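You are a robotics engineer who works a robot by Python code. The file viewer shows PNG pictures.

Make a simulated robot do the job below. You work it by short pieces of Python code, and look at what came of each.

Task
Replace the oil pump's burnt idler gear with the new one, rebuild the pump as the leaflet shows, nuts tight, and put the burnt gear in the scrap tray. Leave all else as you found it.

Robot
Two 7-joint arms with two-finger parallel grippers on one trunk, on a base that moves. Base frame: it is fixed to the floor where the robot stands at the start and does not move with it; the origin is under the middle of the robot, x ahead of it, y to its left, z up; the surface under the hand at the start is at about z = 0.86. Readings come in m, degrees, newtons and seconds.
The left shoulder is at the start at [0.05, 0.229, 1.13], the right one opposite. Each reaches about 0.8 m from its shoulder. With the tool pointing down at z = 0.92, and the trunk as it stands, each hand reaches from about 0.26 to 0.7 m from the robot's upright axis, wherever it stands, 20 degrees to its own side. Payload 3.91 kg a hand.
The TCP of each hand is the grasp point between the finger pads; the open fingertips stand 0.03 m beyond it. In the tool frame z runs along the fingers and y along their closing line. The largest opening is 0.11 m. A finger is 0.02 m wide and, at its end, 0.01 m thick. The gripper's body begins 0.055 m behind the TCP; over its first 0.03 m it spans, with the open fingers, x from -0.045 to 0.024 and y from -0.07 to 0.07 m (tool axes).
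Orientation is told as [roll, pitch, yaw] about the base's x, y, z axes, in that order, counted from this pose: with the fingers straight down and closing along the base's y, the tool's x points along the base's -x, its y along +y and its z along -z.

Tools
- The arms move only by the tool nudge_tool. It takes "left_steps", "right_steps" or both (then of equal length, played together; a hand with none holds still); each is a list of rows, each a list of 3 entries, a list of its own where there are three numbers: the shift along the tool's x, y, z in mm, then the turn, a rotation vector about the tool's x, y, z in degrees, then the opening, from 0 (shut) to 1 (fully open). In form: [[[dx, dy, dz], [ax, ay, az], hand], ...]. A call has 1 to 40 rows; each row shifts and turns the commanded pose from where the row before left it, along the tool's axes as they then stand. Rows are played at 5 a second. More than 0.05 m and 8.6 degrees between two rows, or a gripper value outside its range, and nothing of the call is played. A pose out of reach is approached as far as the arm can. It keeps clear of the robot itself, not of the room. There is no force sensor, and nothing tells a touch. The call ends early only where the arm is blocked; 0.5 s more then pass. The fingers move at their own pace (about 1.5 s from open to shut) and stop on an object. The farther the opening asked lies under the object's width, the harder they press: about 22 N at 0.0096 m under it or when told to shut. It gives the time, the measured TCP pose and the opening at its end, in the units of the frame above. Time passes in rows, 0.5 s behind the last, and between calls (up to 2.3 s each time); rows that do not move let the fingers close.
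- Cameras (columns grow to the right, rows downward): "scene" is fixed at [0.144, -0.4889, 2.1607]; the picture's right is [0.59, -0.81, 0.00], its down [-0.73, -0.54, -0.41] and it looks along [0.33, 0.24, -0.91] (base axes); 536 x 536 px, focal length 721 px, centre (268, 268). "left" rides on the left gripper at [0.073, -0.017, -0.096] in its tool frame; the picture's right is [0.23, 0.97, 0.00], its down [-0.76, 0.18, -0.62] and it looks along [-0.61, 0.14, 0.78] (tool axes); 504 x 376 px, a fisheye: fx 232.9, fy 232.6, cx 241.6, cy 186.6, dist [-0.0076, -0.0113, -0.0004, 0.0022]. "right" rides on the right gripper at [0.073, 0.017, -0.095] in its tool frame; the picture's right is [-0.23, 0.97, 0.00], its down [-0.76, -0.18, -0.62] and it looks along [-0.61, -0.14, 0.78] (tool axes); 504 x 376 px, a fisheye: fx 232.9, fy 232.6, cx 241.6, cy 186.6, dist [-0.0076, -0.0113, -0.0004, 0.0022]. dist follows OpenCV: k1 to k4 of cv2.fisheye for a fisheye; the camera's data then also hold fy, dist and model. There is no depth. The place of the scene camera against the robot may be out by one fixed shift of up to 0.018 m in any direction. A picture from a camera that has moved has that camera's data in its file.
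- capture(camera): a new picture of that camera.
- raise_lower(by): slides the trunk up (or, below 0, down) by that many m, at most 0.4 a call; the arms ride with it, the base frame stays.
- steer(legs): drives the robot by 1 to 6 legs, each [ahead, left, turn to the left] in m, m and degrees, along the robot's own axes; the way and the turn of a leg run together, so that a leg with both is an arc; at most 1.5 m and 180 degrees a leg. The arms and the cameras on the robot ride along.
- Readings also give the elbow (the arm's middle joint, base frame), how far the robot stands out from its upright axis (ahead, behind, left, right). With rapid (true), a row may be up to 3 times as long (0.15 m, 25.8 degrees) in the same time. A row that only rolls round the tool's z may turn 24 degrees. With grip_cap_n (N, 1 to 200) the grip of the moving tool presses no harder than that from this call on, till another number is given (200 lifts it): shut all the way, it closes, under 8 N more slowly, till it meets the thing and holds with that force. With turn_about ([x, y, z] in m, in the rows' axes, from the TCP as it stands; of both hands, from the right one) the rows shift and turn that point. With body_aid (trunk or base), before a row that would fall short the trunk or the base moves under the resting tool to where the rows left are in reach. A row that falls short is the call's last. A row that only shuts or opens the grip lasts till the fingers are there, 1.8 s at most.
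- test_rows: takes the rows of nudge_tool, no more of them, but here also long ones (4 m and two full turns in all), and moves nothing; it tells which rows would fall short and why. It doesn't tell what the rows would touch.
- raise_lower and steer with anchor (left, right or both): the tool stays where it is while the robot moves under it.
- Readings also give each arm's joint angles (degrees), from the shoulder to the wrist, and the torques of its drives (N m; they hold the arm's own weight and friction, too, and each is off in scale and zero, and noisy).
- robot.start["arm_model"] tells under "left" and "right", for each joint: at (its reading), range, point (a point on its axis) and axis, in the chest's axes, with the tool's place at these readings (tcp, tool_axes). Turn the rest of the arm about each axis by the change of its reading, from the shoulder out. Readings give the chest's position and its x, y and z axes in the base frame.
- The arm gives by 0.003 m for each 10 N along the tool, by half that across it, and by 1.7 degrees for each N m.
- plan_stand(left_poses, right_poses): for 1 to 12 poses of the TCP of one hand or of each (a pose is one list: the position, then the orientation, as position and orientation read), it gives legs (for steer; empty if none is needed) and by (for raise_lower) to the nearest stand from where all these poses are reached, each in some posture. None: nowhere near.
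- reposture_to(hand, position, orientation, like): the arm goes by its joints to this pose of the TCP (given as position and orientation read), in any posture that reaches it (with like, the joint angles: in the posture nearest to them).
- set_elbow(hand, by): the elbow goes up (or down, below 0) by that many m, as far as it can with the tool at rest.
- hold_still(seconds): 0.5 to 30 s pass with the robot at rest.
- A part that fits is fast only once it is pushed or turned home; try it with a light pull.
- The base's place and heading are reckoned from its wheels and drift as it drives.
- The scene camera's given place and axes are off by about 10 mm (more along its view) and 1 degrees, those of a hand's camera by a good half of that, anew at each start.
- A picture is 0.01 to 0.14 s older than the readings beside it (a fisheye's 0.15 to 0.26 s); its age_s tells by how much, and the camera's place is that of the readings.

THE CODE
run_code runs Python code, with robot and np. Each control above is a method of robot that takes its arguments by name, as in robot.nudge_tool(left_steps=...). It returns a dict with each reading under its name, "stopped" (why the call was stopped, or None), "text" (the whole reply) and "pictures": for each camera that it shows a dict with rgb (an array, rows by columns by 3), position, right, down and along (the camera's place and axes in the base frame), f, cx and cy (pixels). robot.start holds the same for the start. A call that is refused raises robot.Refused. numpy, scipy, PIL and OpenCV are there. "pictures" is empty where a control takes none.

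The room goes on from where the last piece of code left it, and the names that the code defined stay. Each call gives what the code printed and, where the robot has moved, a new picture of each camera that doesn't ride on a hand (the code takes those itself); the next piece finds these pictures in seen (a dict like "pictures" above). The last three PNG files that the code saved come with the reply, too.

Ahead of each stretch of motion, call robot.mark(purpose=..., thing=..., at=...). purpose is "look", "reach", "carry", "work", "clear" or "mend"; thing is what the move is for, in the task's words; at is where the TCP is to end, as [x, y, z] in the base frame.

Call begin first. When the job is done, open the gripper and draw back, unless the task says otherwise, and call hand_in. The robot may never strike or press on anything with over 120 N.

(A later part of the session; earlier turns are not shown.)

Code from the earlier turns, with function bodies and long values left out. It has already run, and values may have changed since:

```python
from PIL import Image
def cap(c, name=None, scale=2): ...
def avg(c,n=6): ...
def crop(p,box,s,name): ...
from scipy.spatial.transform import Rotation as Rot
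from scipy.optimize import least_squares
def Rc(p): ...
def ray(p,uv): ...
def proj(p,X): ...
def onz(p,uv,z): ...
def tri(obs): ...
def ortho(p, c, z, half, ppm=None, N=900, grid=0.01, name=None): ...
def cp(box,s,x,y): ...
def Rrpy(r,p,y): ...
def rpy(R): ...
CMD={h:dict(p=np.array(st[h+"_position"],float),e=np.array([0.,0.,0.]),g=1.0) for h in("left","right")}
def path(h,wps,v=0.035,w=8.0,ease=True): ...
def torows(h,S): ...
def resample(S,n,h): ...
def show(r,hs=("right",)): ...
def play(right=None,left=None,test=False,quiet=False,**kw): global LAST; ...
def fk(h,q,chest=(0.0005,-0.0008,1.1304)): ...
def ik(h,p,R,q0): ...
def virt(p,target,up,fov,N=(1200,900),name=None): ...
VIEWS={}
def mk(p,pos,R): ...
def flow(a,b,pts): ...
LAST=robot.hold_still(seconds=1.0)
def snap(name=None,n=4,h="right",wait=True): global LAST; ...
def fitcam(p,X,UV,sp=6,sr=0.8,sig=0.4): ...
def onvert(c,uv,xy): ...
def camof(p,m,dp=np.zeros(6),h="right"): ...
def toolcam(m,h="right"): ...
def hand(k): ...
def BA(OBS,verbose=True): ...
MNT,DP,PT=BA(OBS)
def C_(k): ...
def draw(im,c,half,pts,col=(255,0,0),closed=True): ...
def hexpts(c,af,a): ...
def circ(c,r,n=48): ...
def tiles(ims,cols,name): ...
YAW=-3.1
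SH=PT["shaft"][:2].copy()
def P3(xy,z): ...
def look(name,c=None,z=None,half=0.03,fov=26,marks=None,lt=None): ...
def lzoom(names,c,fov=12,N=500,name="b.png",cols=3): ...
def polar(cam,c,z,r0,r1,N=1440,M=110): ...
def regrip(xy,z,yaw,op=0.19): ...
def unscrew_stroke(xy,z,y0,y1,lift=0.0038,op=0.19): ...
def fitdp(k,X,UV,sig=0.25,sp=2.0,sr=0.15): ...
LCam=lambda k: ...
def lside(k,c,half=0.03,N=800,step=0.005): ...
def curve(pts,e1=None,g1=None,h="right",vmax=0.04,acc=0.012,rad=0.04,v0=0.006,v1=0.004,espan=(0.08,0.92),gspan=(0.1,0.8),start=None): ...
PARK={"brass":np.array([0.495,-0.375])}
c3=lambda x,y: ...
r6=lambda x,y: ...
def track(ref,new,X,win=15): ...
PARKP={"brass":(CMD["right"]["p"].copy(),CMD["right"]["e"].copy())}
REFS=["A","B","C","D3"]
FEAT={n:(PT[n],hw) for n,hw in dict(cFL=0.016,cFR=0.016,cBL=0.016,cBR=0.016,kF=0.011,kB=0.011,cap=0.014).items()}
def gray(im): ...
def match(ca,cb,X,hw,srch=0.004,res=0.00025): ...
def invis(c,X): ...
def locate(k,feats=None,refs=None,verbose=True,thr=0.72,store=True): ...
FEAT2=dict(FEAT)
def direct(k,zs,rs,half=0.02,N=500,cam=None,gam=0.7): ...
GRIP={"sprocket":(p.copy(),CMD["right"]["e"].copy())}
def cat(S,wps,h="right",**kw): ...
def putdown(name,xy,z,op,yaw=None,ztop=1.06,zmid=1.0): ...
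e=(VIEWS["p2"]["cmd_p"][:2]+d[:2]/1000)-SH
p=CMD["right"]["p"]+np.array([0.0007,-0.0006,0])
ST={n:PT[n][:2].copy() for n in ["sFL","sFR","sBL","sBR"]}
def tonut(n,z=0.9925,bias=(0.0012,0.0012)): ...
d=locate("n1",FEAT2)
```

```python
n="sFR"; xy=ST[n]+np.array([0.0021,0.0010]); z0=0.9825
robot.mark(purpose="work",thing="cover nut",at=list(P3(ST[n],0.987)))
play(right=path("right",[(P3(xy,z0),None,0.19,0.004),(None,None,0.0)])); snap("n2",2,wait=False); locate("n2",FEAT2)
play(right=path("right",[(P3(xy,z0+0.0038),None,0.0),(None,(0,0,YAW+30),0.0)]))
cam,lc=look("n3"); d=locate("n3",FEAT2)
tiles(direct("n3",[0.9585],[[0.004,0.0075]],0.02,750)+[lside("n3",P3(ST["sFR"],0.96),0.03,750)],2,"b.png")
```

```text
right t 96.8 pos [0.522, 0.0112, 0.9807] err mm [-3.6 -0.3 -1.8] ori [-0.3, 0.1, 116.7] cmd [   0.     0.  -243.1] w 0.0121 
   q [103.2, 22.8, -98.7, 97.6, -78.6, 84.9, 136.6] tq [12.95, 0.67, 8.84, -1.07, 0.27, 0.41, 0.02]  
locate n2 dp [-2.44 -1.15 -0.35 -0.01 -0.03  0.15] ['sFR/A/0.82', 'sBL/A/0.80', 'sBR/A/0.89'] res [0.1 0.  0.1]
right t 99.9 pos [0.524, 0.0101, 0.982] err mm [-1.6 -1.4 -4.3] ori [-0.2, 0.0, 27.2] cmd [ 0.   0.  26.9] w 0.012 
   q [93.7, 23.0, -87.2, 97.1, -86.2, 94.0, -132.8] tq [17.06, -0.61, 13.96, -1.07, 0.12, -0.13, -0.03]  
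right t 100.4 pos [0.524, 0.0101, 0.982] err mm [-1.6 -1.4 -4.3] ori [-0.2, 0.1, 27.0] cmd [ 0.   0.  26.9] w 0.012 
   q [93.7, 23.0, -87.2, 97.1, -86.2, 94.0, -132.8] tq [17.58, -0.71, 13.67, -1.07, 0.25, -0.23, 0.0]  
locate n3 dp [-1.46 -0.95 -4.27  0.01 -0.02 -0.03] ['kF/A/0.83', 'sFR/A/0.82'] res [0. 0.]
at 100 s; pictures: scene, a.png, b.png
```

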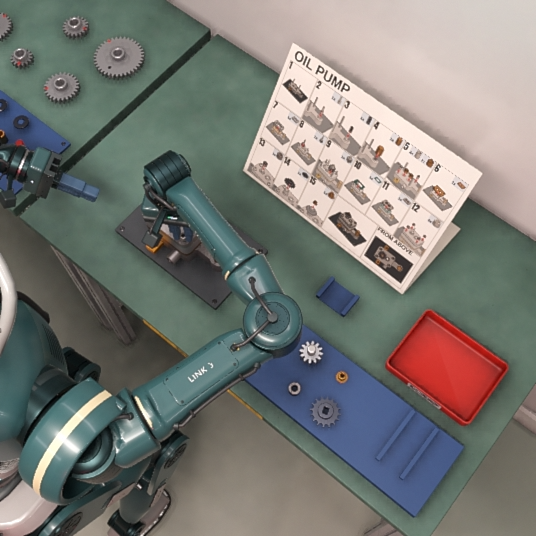

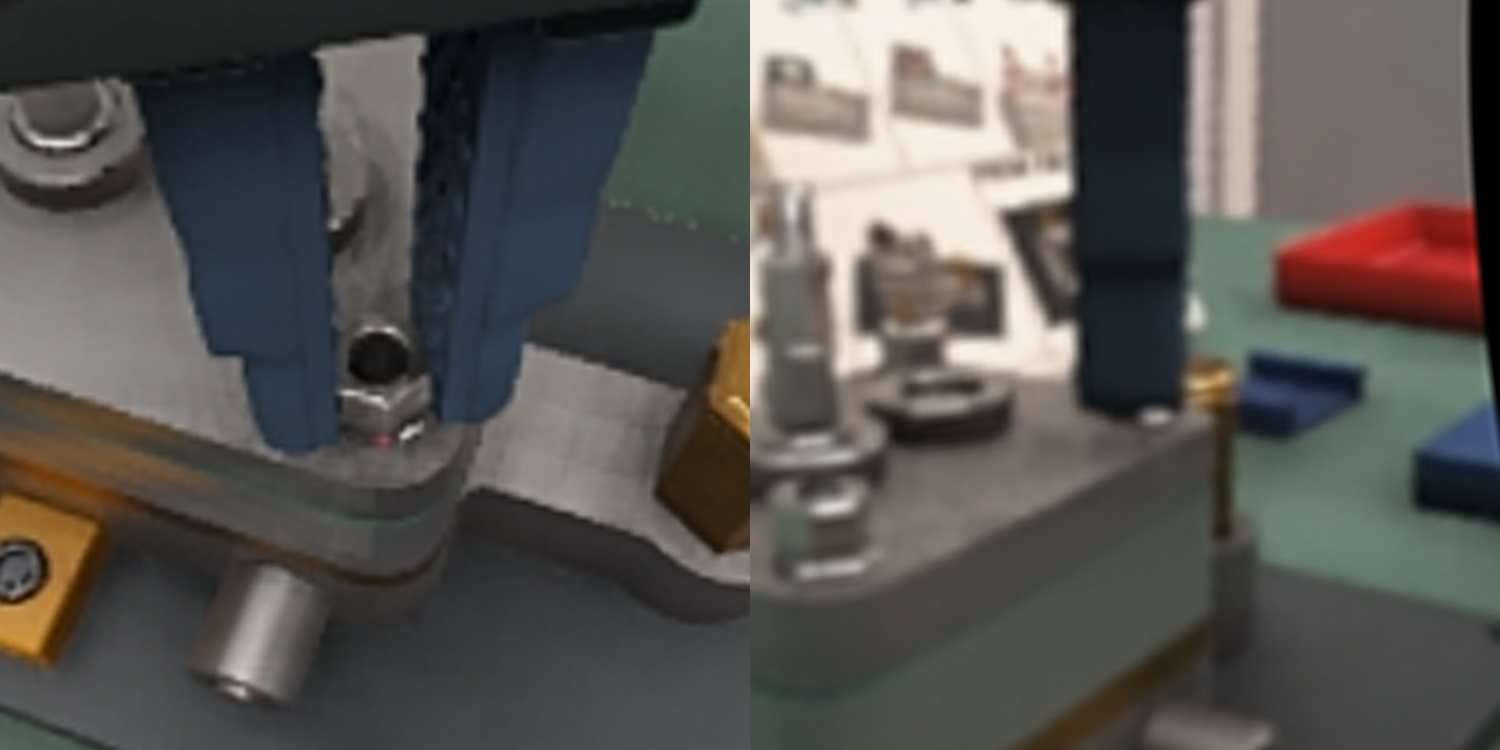

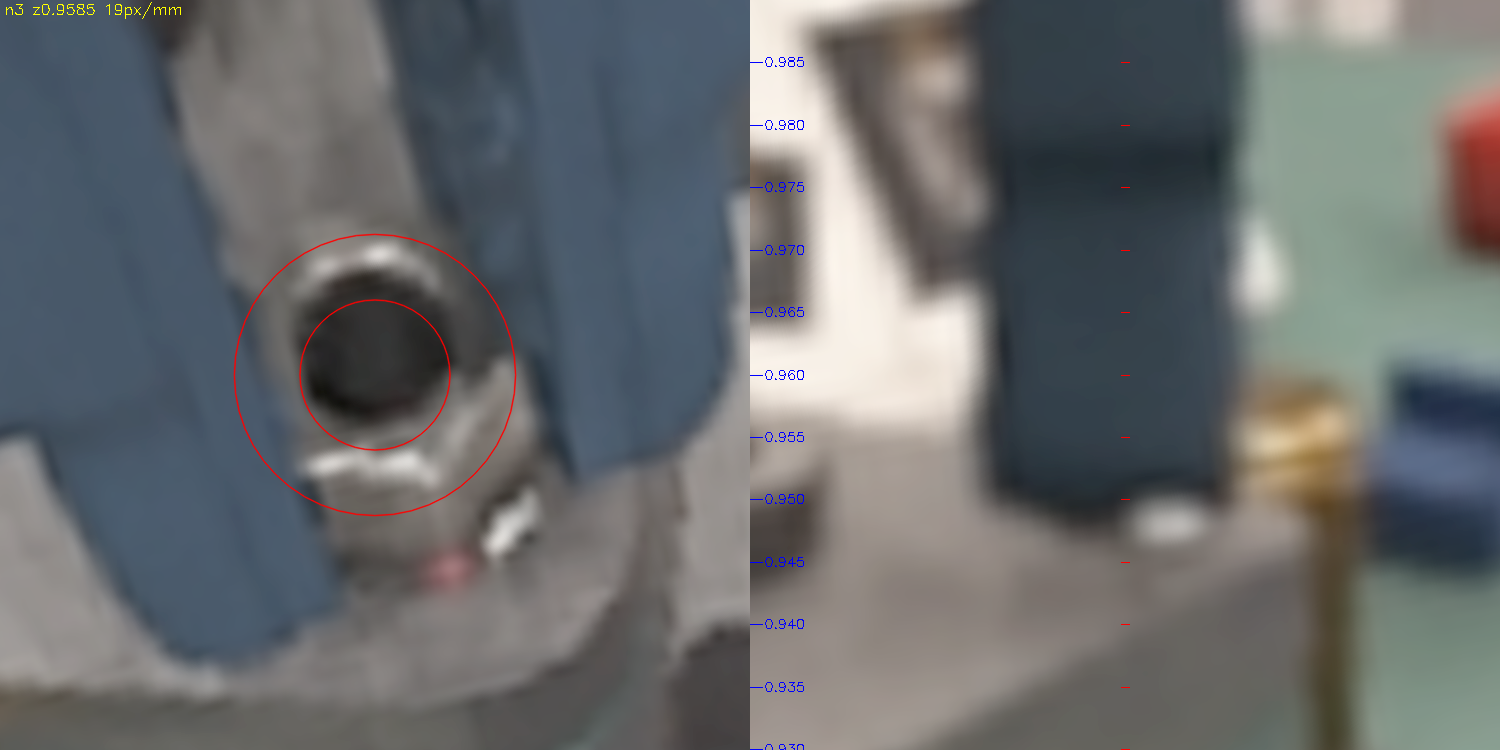

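```python
def pullsum(r): t=r["right_joint torques"]; return t[0]+t[2]
z=z0+0.00094; tot=270
for i in range(4):
    r=unscrew_stroke(xy,z,YAW-270,YAW+30,lift=0.0039); tot+=300; print(tot,round(pullsum(r),1))
    if pullsum(r)<26.3 or r["stopped"]: break
    z+=0.00104
cam,lc=look("n4"); d=locate("n4",FEAT2)
tiles(direct("n4",[CMD["right"]["p"][2]-0.0278],[[0.004,0.0075]],0.02,750)+[lside("n4",P3(ST["sFR"],0.96),0.03,750)],2,"b.png")
```

```text
right t 107.1 pos [0.5239, 0.0109, 0.9828] err mm [-1.7 -0.6 -4.5] ori [-0.3, 0.2, 26.9] cmd [ 0.   0.  26.9] w 0.012 
   q [94.4, 23.0, -87.7, 97.0, -85.6, 93.7, -132.6] tq [16.66, -0.62, 13.68, -0.75, 0.16, -0.07, -0.07]  
570 30.3
right t 113.9 pos [0.5236, 0.0103, 0.9855] err mm [-2.  -1.2 -2.9] ori [-0.4, 0.2, 27.0] cmd [ 0.   0.  26.9] w 0.012 
   q [93.9, 22.9, -86.5, 96.8, -85.9, 94.8, -132.7] tq [15.48, -0.66, 12.77, -1.47, -0.08, -0.39, -0.06]  
870 28.2
right t 120.7 pos [0.5241, 0.011, 0.9861] err mm [-1.5 -0.5 -3.3] ori [-0.1, -0.3, 27.0] cmd [ 0.   0.  26.9] w 0.012 
   q [94.5, 23.2, -86.6, 97.0, -85.4, 94.4, -132.8] tq [15.25, 0.2, 11.87, -0.89, 0.39, 0.51, -0.06]  
1170 27.1
right t 127.6 pos [0.5239, 0.012, 0.9892] err mm [-1.7  0.5 -1.3] ori [0.0, -0.1, 26.9] cmd [ 0.   0.  26.9] w 0.012 
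   q [94.4, 22.9, -85.9, 96.8, -85.5, 95.3, -132.7] tq [13.39, 0.61, 9.36, -1.23, -0.02, -0.04, 0.0]  
1470 22.8
right t 128.1 pos [0.5239, 0.012, 0.9887] err mm [-1.7  0.5 -1.8] ori [0.0, -0.1, 26.8] cmd [ 0.   0.  26.9] w 0.012 
   q [94.4, 23.0, -85.9, 96.8, -85.5, 95.2, -132.6] tq [13.35, 0.77, 9.51, -0.88, 0.03, 0.06, 0.03]  
locate n4 dp [-0.6   0.41 -2.6   0.07 -0.07  0.02] ['cFL/A/0.81', 'kF/A/0.84', 'sFL/B/0.82'] res [0.2 0.2 0.2]
at 128 s; pictures: scene, a.png, b.png
```

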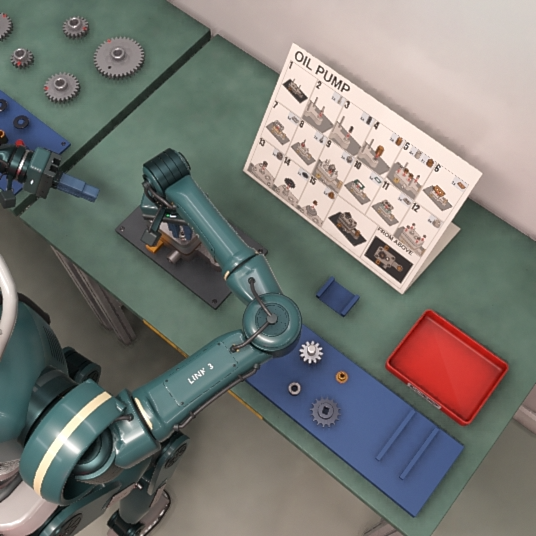

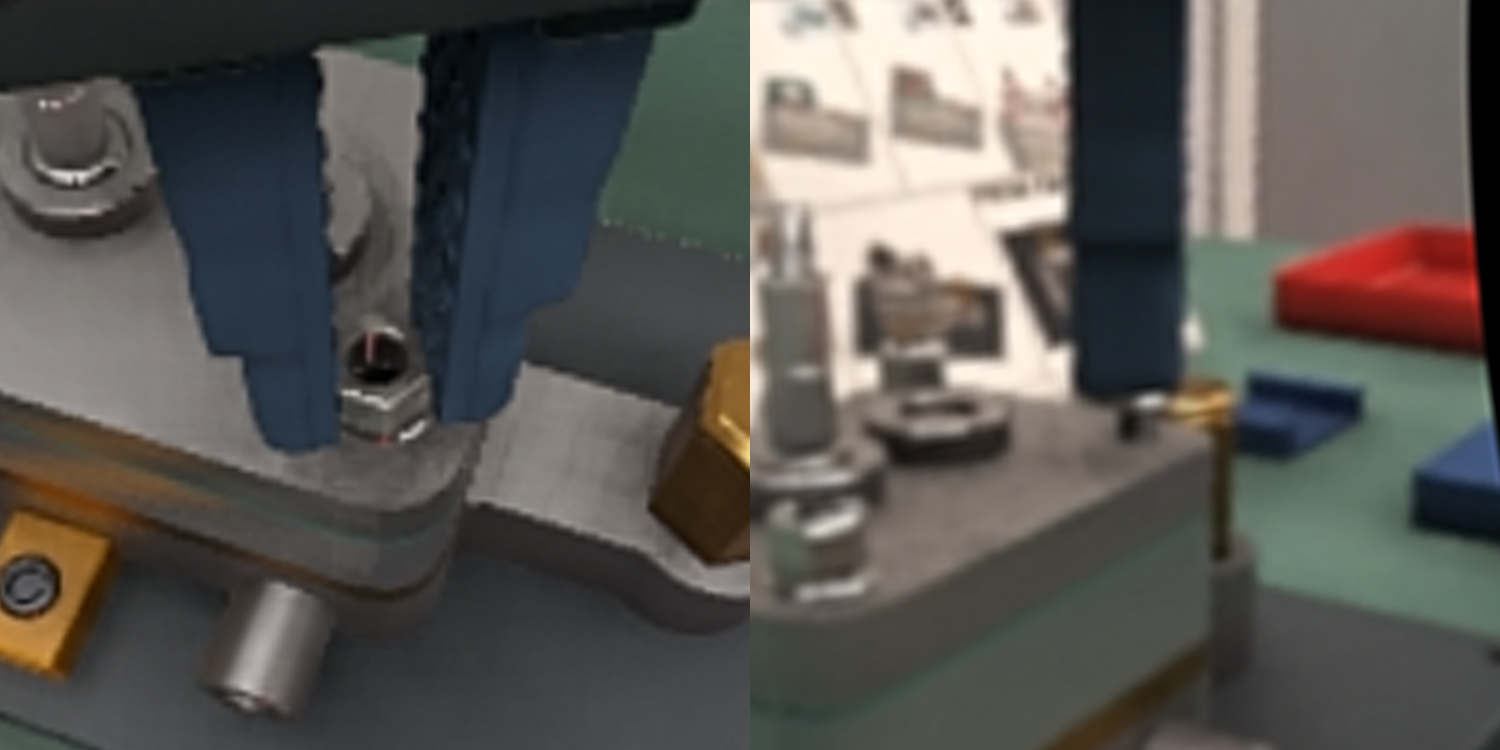

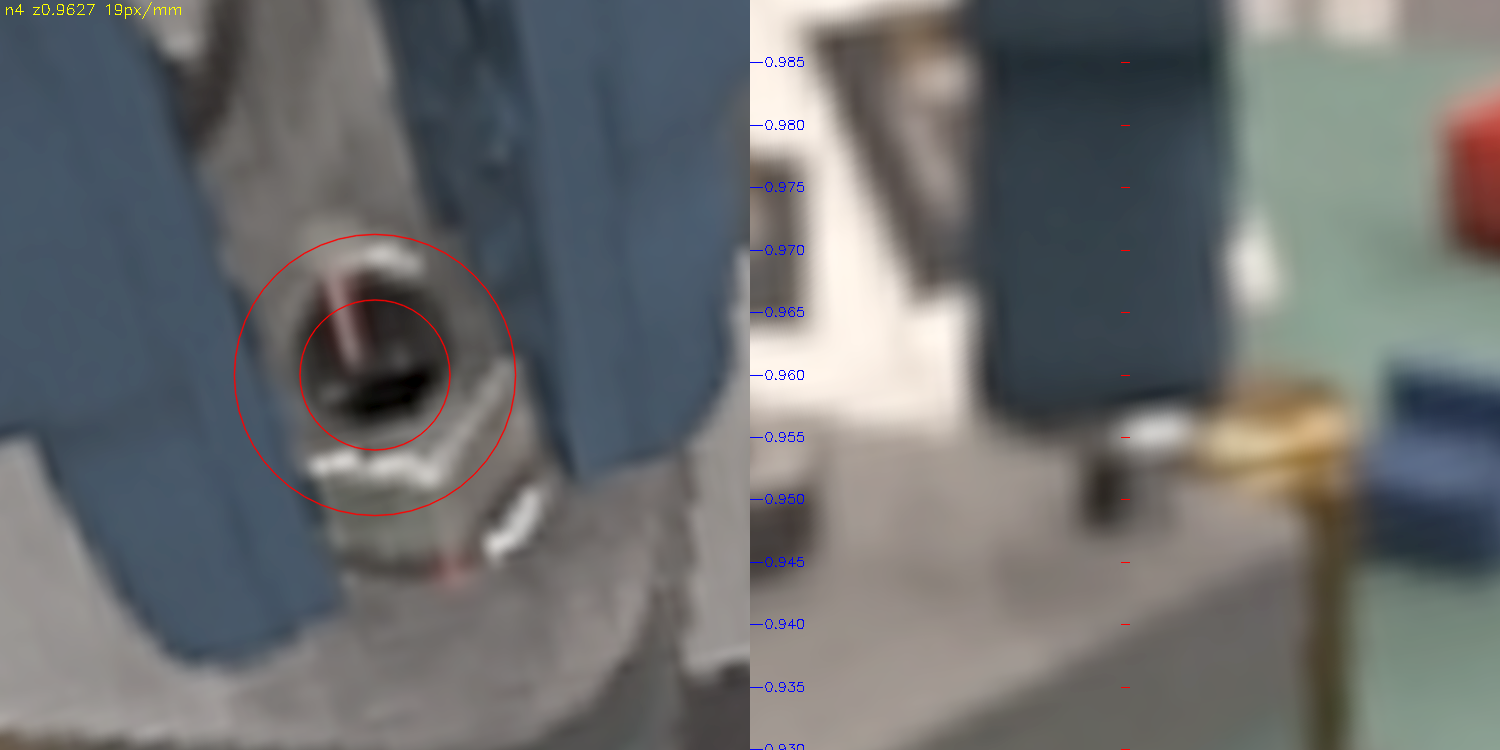

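```python
PARK.update(sFR=np.array([0.458,-0.218]),sBR=np.array([0.458,-0.260]),sBL=np.array([0.415,-0.218]),sFL=np.array([0.415,-0.264]))
NREF={"sFR":"n4"}
def parknut(n):
    robot.mark(purpose="carry",thing="cover nut",at=list(P3(PARK[n],0.913)))
    p=CMD["right"]["p"]; e=np.array([0,0,YAW-120.])
    S=curve([P3(p,1.075),P3(PARK[n],1.02),P3(PARK[n],0.917)],e1=e,v0=0.002,acc=0.010,espan=(0.06,0.9))
    S=cat(S,[(P3(PARK[n],0.9130),None,None,0.002)])
    r=play(right=S); PARKP[n]=(CMD["right"]["p"].copy(),CMD["right"]["e"].copy()); snap("put_"+n,2,wait=False)
    assert not r["stopped"]
    robot.mark(purpose="clear",thing="cover nut",at=list(P3(PARK[n],0.96)))
    play(right=path("right",[(None,None,0.20)]),quiet=True); snap("rel_"+n,3,wait=False)
def putrel(n,name="c.png"): tiles([np.array(Image.fromarray(VIEWS[k]["rgb"]).crop((170,60,320,190)).resize((750,650),Image.BICUBIC)) for k in["put_"+n,"rel_"+n]],2,name)
def arrive(n):
    tonut(n,0.9935,(0.0018,0.0012)); k="a_"+n
    cam,lc=look(k); d=locate(k,FEAT2); print("off",(VIEWS[k]["cmd_p"][:2]+d[:2]/1000-ST[n])*1000)
    tiles(direct(k,[0.9575],[[0.004,0.0075]],0.02,750)+[lside(k,P3(ST[n],0.96),0.03,750)],2,"b.png"); return d
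parknut("sFR"); putrel("sFR")
FEAT2.pop("sFR")
d=arrive("sBR")
```

```text
right t 133.6 pos [0.4559, -0.2174, 0.9139] err mm [-2.1  0.6  0.9] ori [0.1, 0.1, -123.2] cmd [   0.     0.  -123.1] w 0.012 
   q [90.4, 68.0, -95.8, 122.2, -92.8, 85.3, -2.4] tq [5.8, 0.71, 5.82, -0.22, -0.03, 0.12, 0.03]  
right t 138.7 pos [0.5796, 0.0067, 0.9918] err mm [-1.4 -2.  -1.7] ori [-0.1, -0.1, 116.7] cmd [   0.     0.  -243.1] w 0.0222 
   q [100.9, 19.2, -96.3, 82.7, -79.4, 88.6, 126.2] tq [14.5, 0.64, 9.49, -1.68, 0.04, 0.05, -0.08]  
right t 139.2 pos [0.5798, 0.0065, 0.9918] err mm [-1.2 -2.2 -1.7] ori [-0.1, -0.1, 116.7] cmd [   0.     0.  -243.1] w 0.0222 
   q [100.9, 19.2, -96.3, 82.7, -79.3, 88.6, 126.1] tq [15.01, 0.67, 9.24, -1.69, 0.04, 0.11, -0.02]  
locate: too few ['sBR/D3/0.88']
Traceback (most recent call last):
  File "code48", line 20, in <module>
    d=arrive("sBR")
  File "code48", line 16, in arrive
    cam,lc=look(k); d=locate(k,FEAT2); print("off",(VIEWS[k]["cmd_p"][:2]+d[:2]/1000-ST[n])*1000)
                                                                          ~^^^^
TypeError: 'NoneType' object is not subscriptable
at 139 s; pictures: scene, c.png, a.png
```

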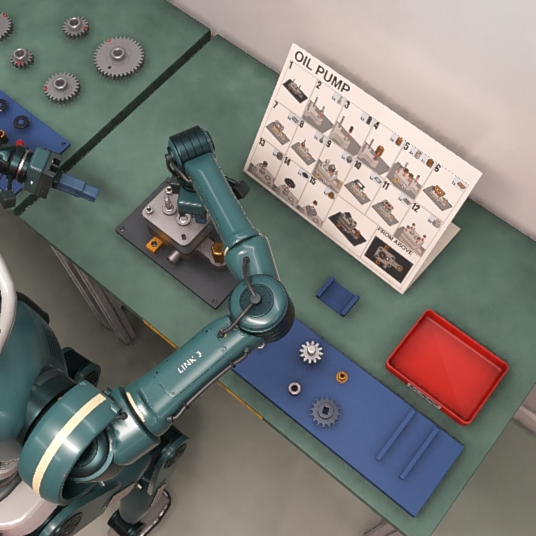

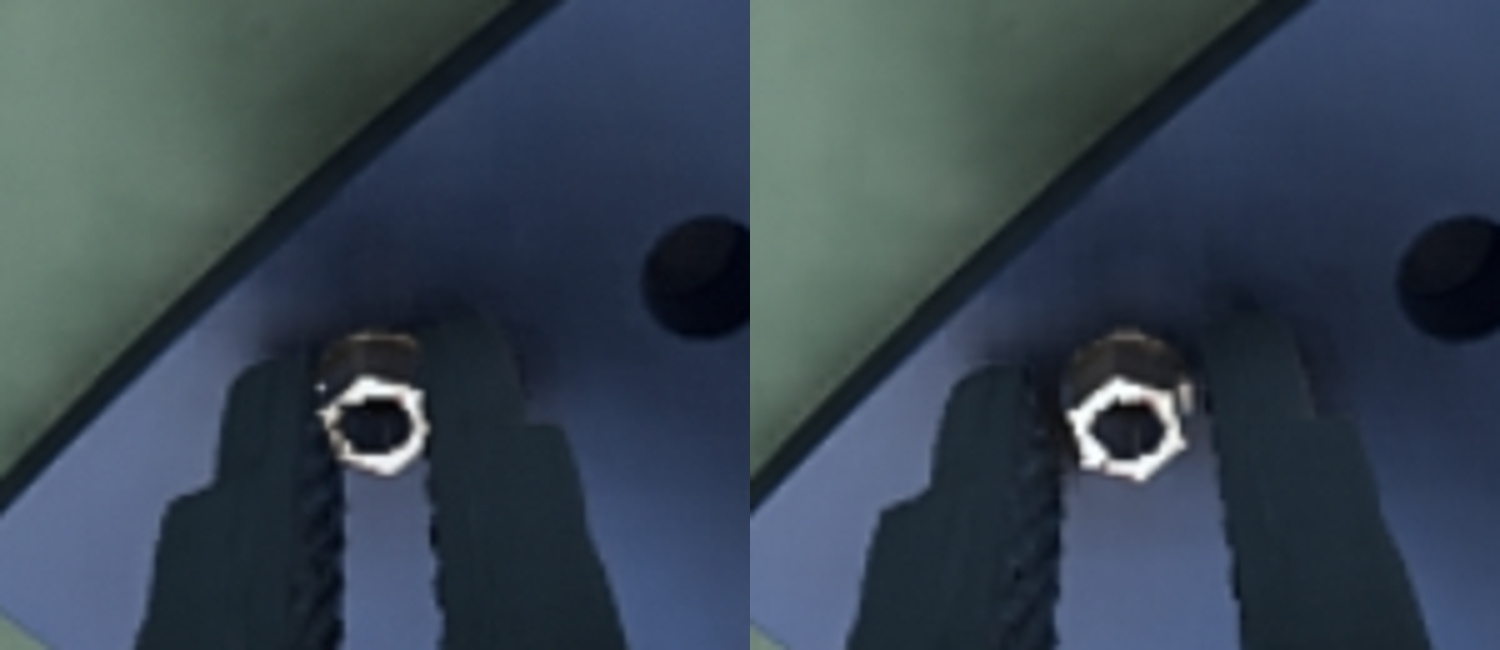

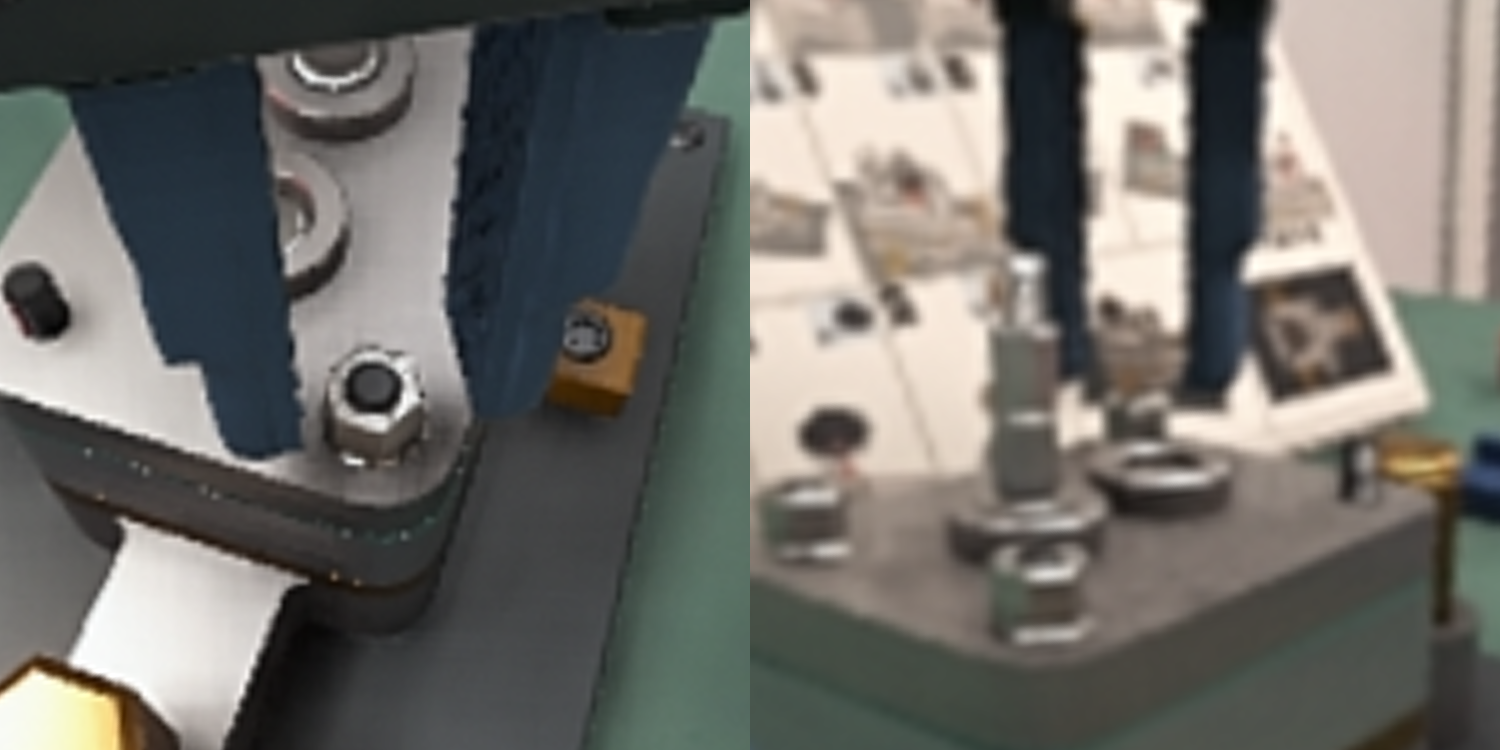

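```python
RB_=np.array([-0.2,0.1,0.8])
def fitdp(k,X,UV,sig=0.25,sp=0.8,sr=0.12):
    p=VIEWS[k]; m=(p["rd_p"]-p["cmd_p"])*1000+RB_
    rr=np.degrees(Rot.from_matrix(Rrpy(*p["rd_e"])@Rrpy(*p["cmd_e"]).T).as_rotvec())+np.array([0,0,0.15])
    s=least_squares(lambda x:np.r_[(x[:3]-m)/sp,(x[3:]-rr)/sr,((proj(camof(p,MNT["right"],x),X)-UV)/sig).ravel()],np.r_[m,rr],loss="soft_l1")
    return s.x,(proj(camof(p,MNT["right"],s.x),X)-UV)
def locate(k,feats=None,refs=None,verbose=True,thr=0.72,store=True):
    feats=feats or FEAT; refs=refs or REFS; cb=camof(VIEWS[k],MNT["right"]); Xs=[];UV=[];nm=[]
    for n,(X,hw) in feats.items():
        if not invis(cb,X): continue
        best=(None,0,None)
        for r in refs:
            if r==k: continue
            ca=C_(r)
            if not invis(ca,X): continue
            Y,sc=match(ca,cb,X,hw,srch=0.005)
            if sc>best[1]: best=(Y,sc,r)
        if best[1]>thr: Xs.append(X); UV.append(proj(cb,best[0])); nm.append("%s/%s/%.2f"%(n,best[2],best[1]))
    if len(Xs)<1:
        p=VIEWS[k]; d=np.r_[(p["rd_p"]-p["cmd_p"])*1000+RB_,0,0,0]; print("locate: readings only",d.round(1)); return d
    d,res=fitdp(k,np.array(Xs),np.array(UV),sig=0.25)
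    if verbose: print("locate",k,"dp",d.round(2),nm,"res",np.linalg.norm(res,axis=1).round(1))
    if store: DP[k]=d
    return d
n="sBR"; k="a_"+n; d=locate(k,FEAT2); print("off",(VIEWS[k]["cmd_p"][:2]+d[:2]/1000-ST[n])*1000)
tiles(direct(k,[0.9575],[[0.004,0.0075]],0.02,750)+[lside(k,P3(ST[n],0.96),0.03,750)],2,"b.png")
```

```text
locate a_sBR dp [-1.63 -1.84 -0.76  0.14 -0.04 -0.05] ['sBR/D3/0.88'] res [0.]
off [ 0.1737 -0.6443]
at 139 s; pictures: b.png
```

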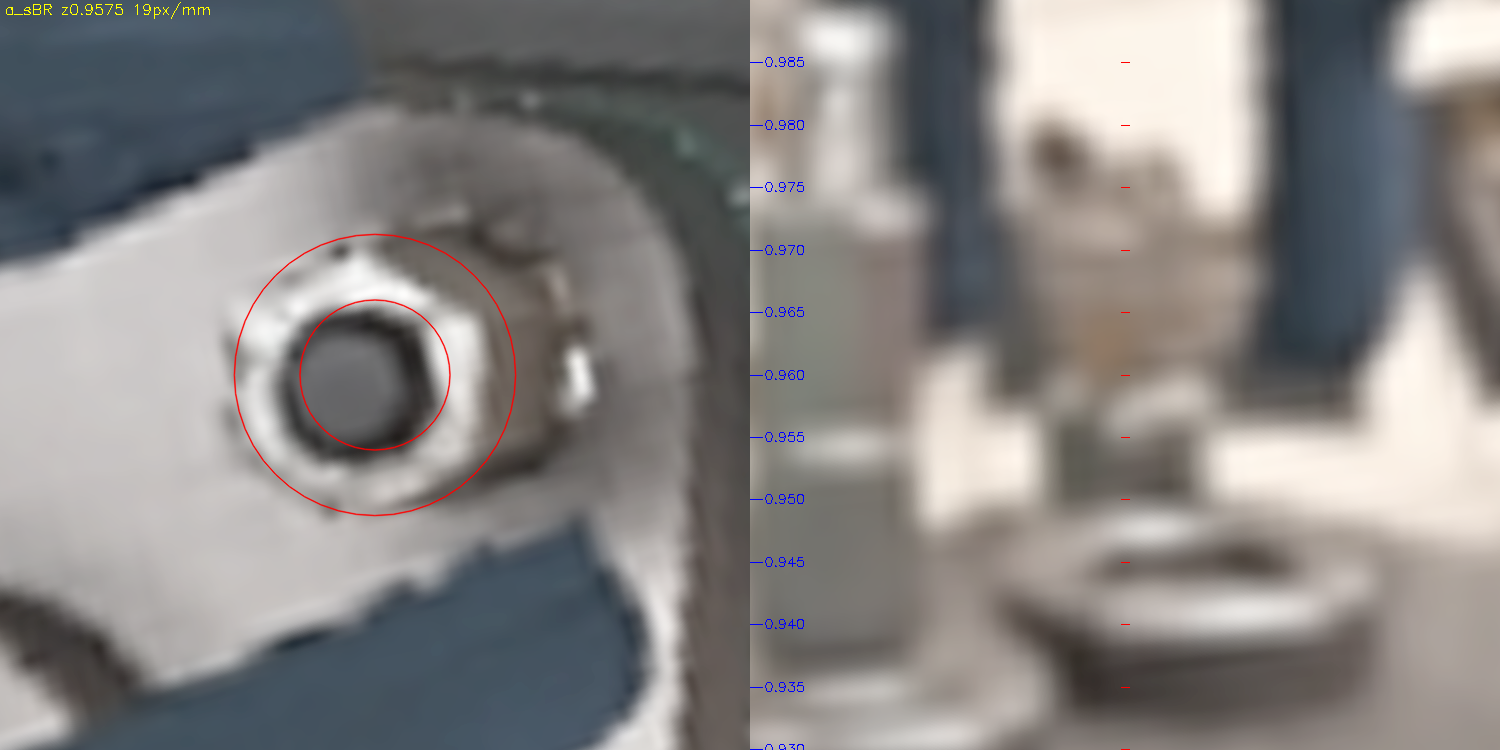

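```python
BIAS={"sFR":np.array([0.0017,0.0005])}
def undo(n,bias,z0=0.9822):
    xy=ST[n]+np.array(bias); BIAS[n]=np.array(bias)
    robot.mark(purpose="work",thing="cover nut",at=list(P3(ST[n],0.989)))
    r=play(right=path("right",[(P3(xy,z0),None,0.19,0.004),(None,None,0.0),(P3(xy,z0+0.001),None,0.0),(None,(0,0,YAW+30),0.0)]),quiet=True)
    z=z0+0.00094
    for i in range(4):
        assert not r["stopped"] and 0.011<r["right_gripper_width"]<0.0135, r["text"]
        r=unscrew_stroke(xy,z,YAW-270,YAW+30,lift=0.0039 if i==3 else 0.0012); z+=0.00104
    print("pull",pullsum(r)); k="f_"+n; NREF[n]=k
    cam,lc=look(k); FEAT2.pop(n,None); d=locate(k,FEAT2)
    tiles(direct(k,[CMD["right"]["p"][2]-0.0255],[[0.004,0.0075]],0.02,750)+[lside(k,P3(ST[n],0.96),0.03,750)],2,"b.png")
undo("sBR",(0.0015,0.0010))
```

```text
right t 151.0 pos [0.5798, 0.0082, 0.9824] err mm [-0.9 -0.3 -1.9] ori [0.0, -0.2, 27.3] cmd [ 0.   0.  26.9] w 0.0126 
   q [92.3, 19.4, -86.9, 83.2, -88.5, 94.0, -143.2] tq [14.81, 0.34, 9.59, -0.75, 0.05, 0.06, 0.0]  
right t 158.3 pos [0.5799, 0.0082, 0.9826] err mm [-0.8 -0.3 -2.8] ori [0.0, 0.0, 26.8] cmd [ 0.   0.  26.9] w 0.0126 
   q [93.0, 19.3, -87.6, 82.9, -87.5, 93.8, -143.0] tq [15.66, -0.54, 11.17, -0.54, 0.44, -0.21, -0.01]  
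right t 165.4 pos [0.5795, 0.0069, 0.9853] err mm [-1.2 -1.6 -1.1] ori [0.0, -0.1, 26.9] cmd [ 0.   0.  26.9] w 0.0126 
   q [92.8, 19.5, -87.0, 83.2, -88.0, 94.1, -143.0] tq [15.57, 0.72, 10.12, -0.55, 0.25, 0.41, -0.05]  
right t 172.5 pos [0.5798, 0.008, 0.9897] err mm [-0.9 -0.5 -0.5] ori [0.3, -0.1, 27.2] cmd [ 0.   0.  26.9] w 0.0126 
   q [92.7, 19.3, -86.1, 82.8, -88.0, 94.9, -143.4] tq [14.33, 0.58, 9.75, -0.97, 0.17, -0.01, -0.02]  
pull 24.08
right t 173.0 pos [0.5797, 0.0079, 0.9894] err mm [-1.  -0.6 -0.8] ori [0.2, -0.1, 27.0] cmd [ 0.   0.  26.9] w 0.0126 
   q [92.6, 19.3, -86.1, 82.8, -88.0, 94.9, -143.3] tq [14.58, 0.86, 9.27, -0.45, 0.06, 0.1, 0.01]  
locate f_sBR dp [-1.35 -0.78 -0.14  0.23 -0.01  0.23] ['kF/A/0.85', 'cap/A/0.79', 'sFL/A/0.91', 'sBL/A/0.85'] res [0.3 0.2 0.3 0.3]
at 173 s; pictures: scene, a.png, b.png
```

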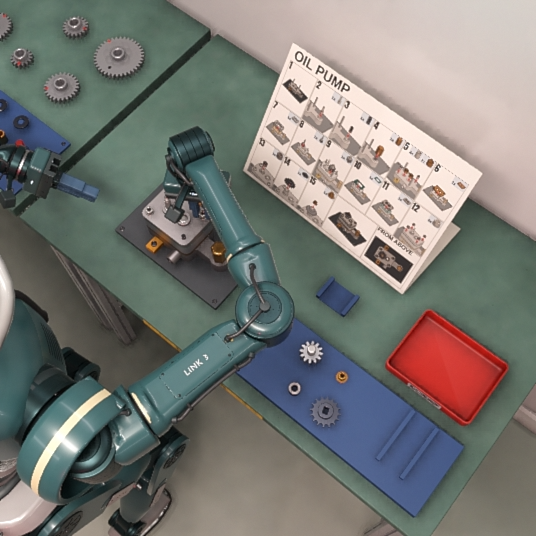

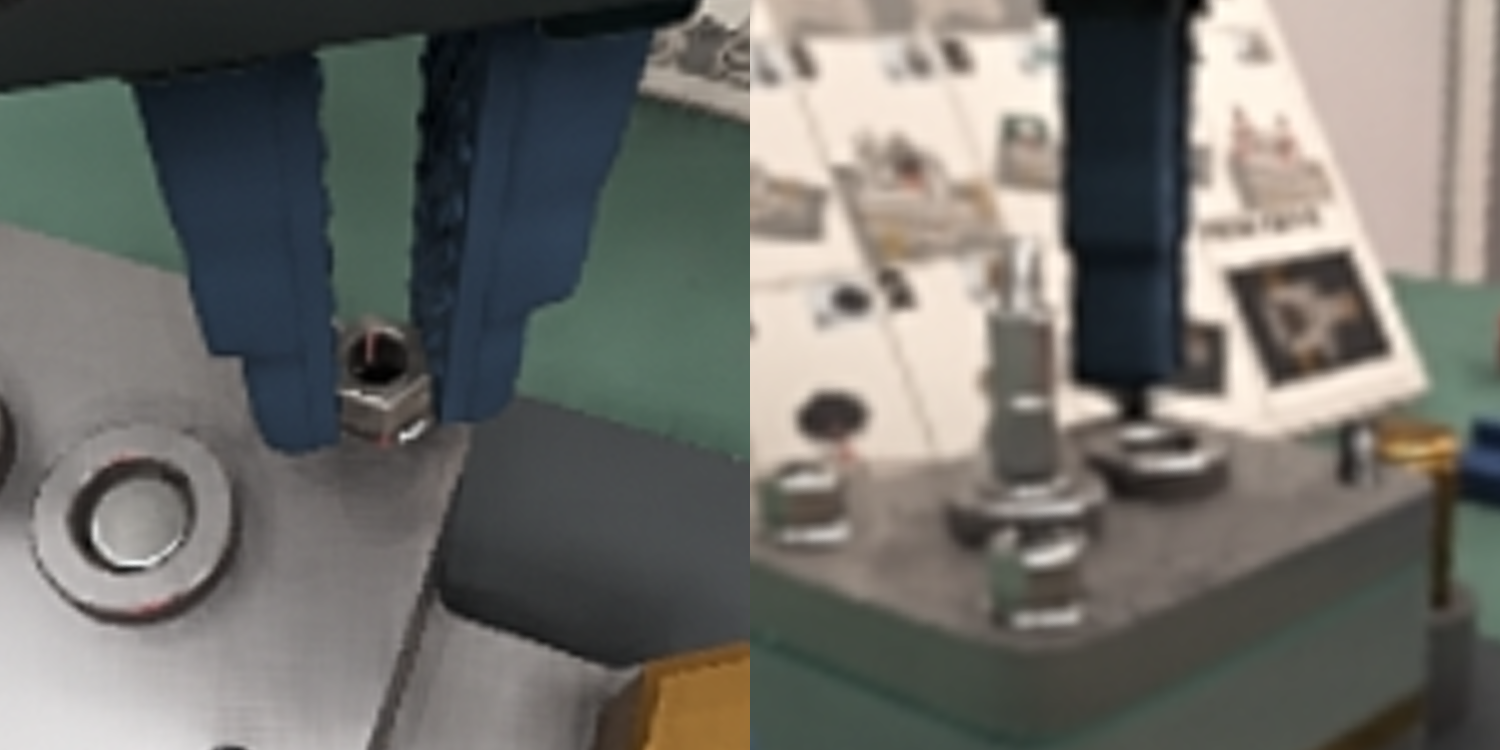

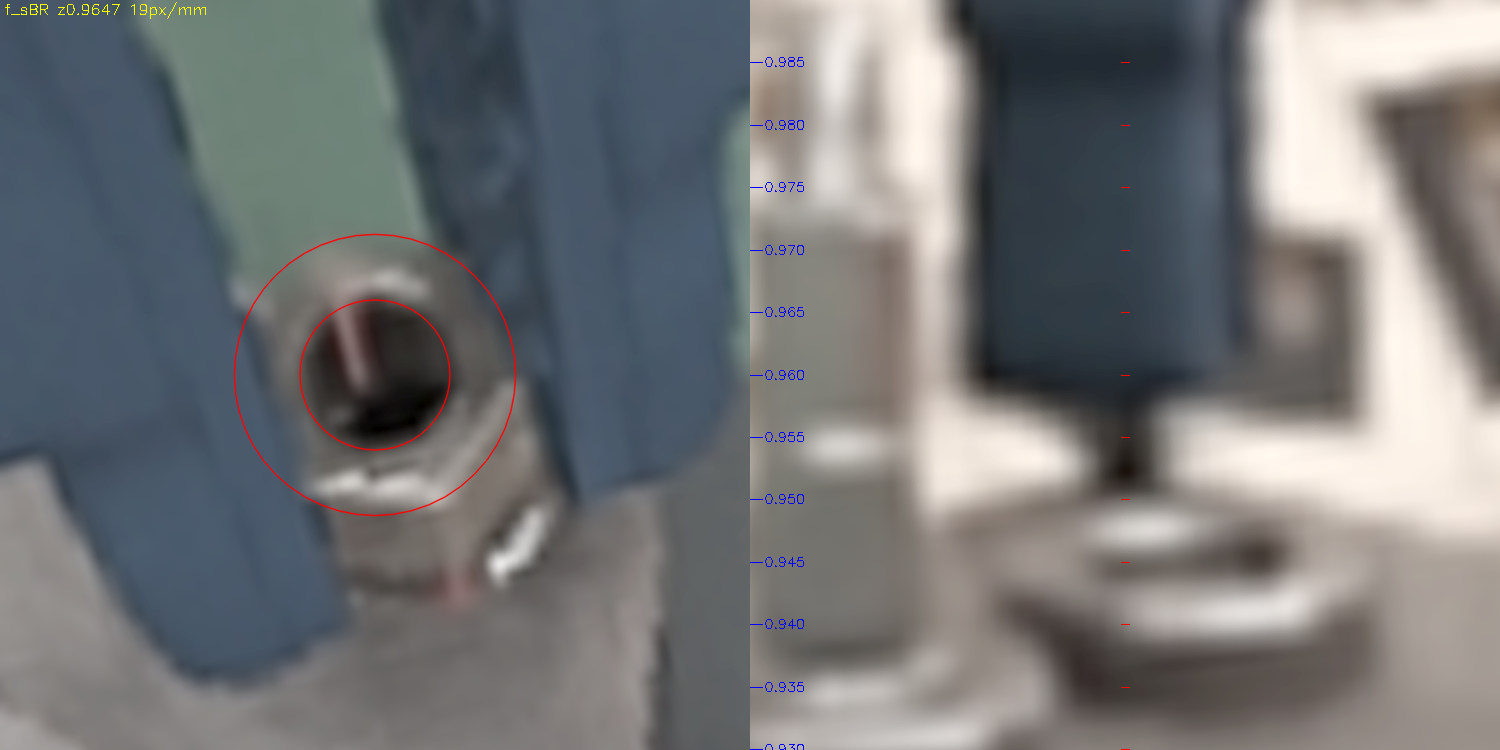

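```python
parknut("sBR"); putrel("sBR")
d=arrive("sBL")
```

```text
right t 178.3 pos [0.4563, -0.2598, 0.9151] err mm [-1.7  0.2  2.1] ori [-0.1, 0.0, -123.1] cmd [   0.     0.  -123.1] w 0.0126 
   q [94.5, 74.1, -99.7, 120.0, -91.6, 84.7, -11.1] tq [6.23, -0.86, 7.21, -0.84, 0.02, -0.15, 0.07]  
right t 183.6 pos [0.585, 0.0942, 0.9892] err mm [-0.6 -1.7 -4.3] ori [-0.2, 0.0, 116.8] cmd [   0.     0.  -243.1] w 0.022 
   q [101.9, 3.4, -98.8, 68.7, -76.1, 86.8, 127.2] tq [15.08, 1.65, 8.43, -1.57, 0.02, 0.07, -0.06]  
right t 184.1 pos [0.5849, 0.0943, 0.989] err mm [-0.7 -1.6 -4.5] ori [-0.2, 0.1, 116.9] cmd [   0.     0.  -243.1] w 0.022 
   q [101.9, 3.4, -98.8, 68.7, -76.1, 86.8, 127.2] tq [15.03, 0.75, 8.56, -1.99, 0.04, 0.11, 0.01]  
locate a_sBL dp [-1.14 -1.59 -4.04 -0.   -0.24  0.17] ['sFL/B/0.88', 'sBL/C/0.90'] res [0.1 0.1]
off [ 0.6551 -0.3944]
at 184 s; pictures: scene, c.png, a.png, b.png
```

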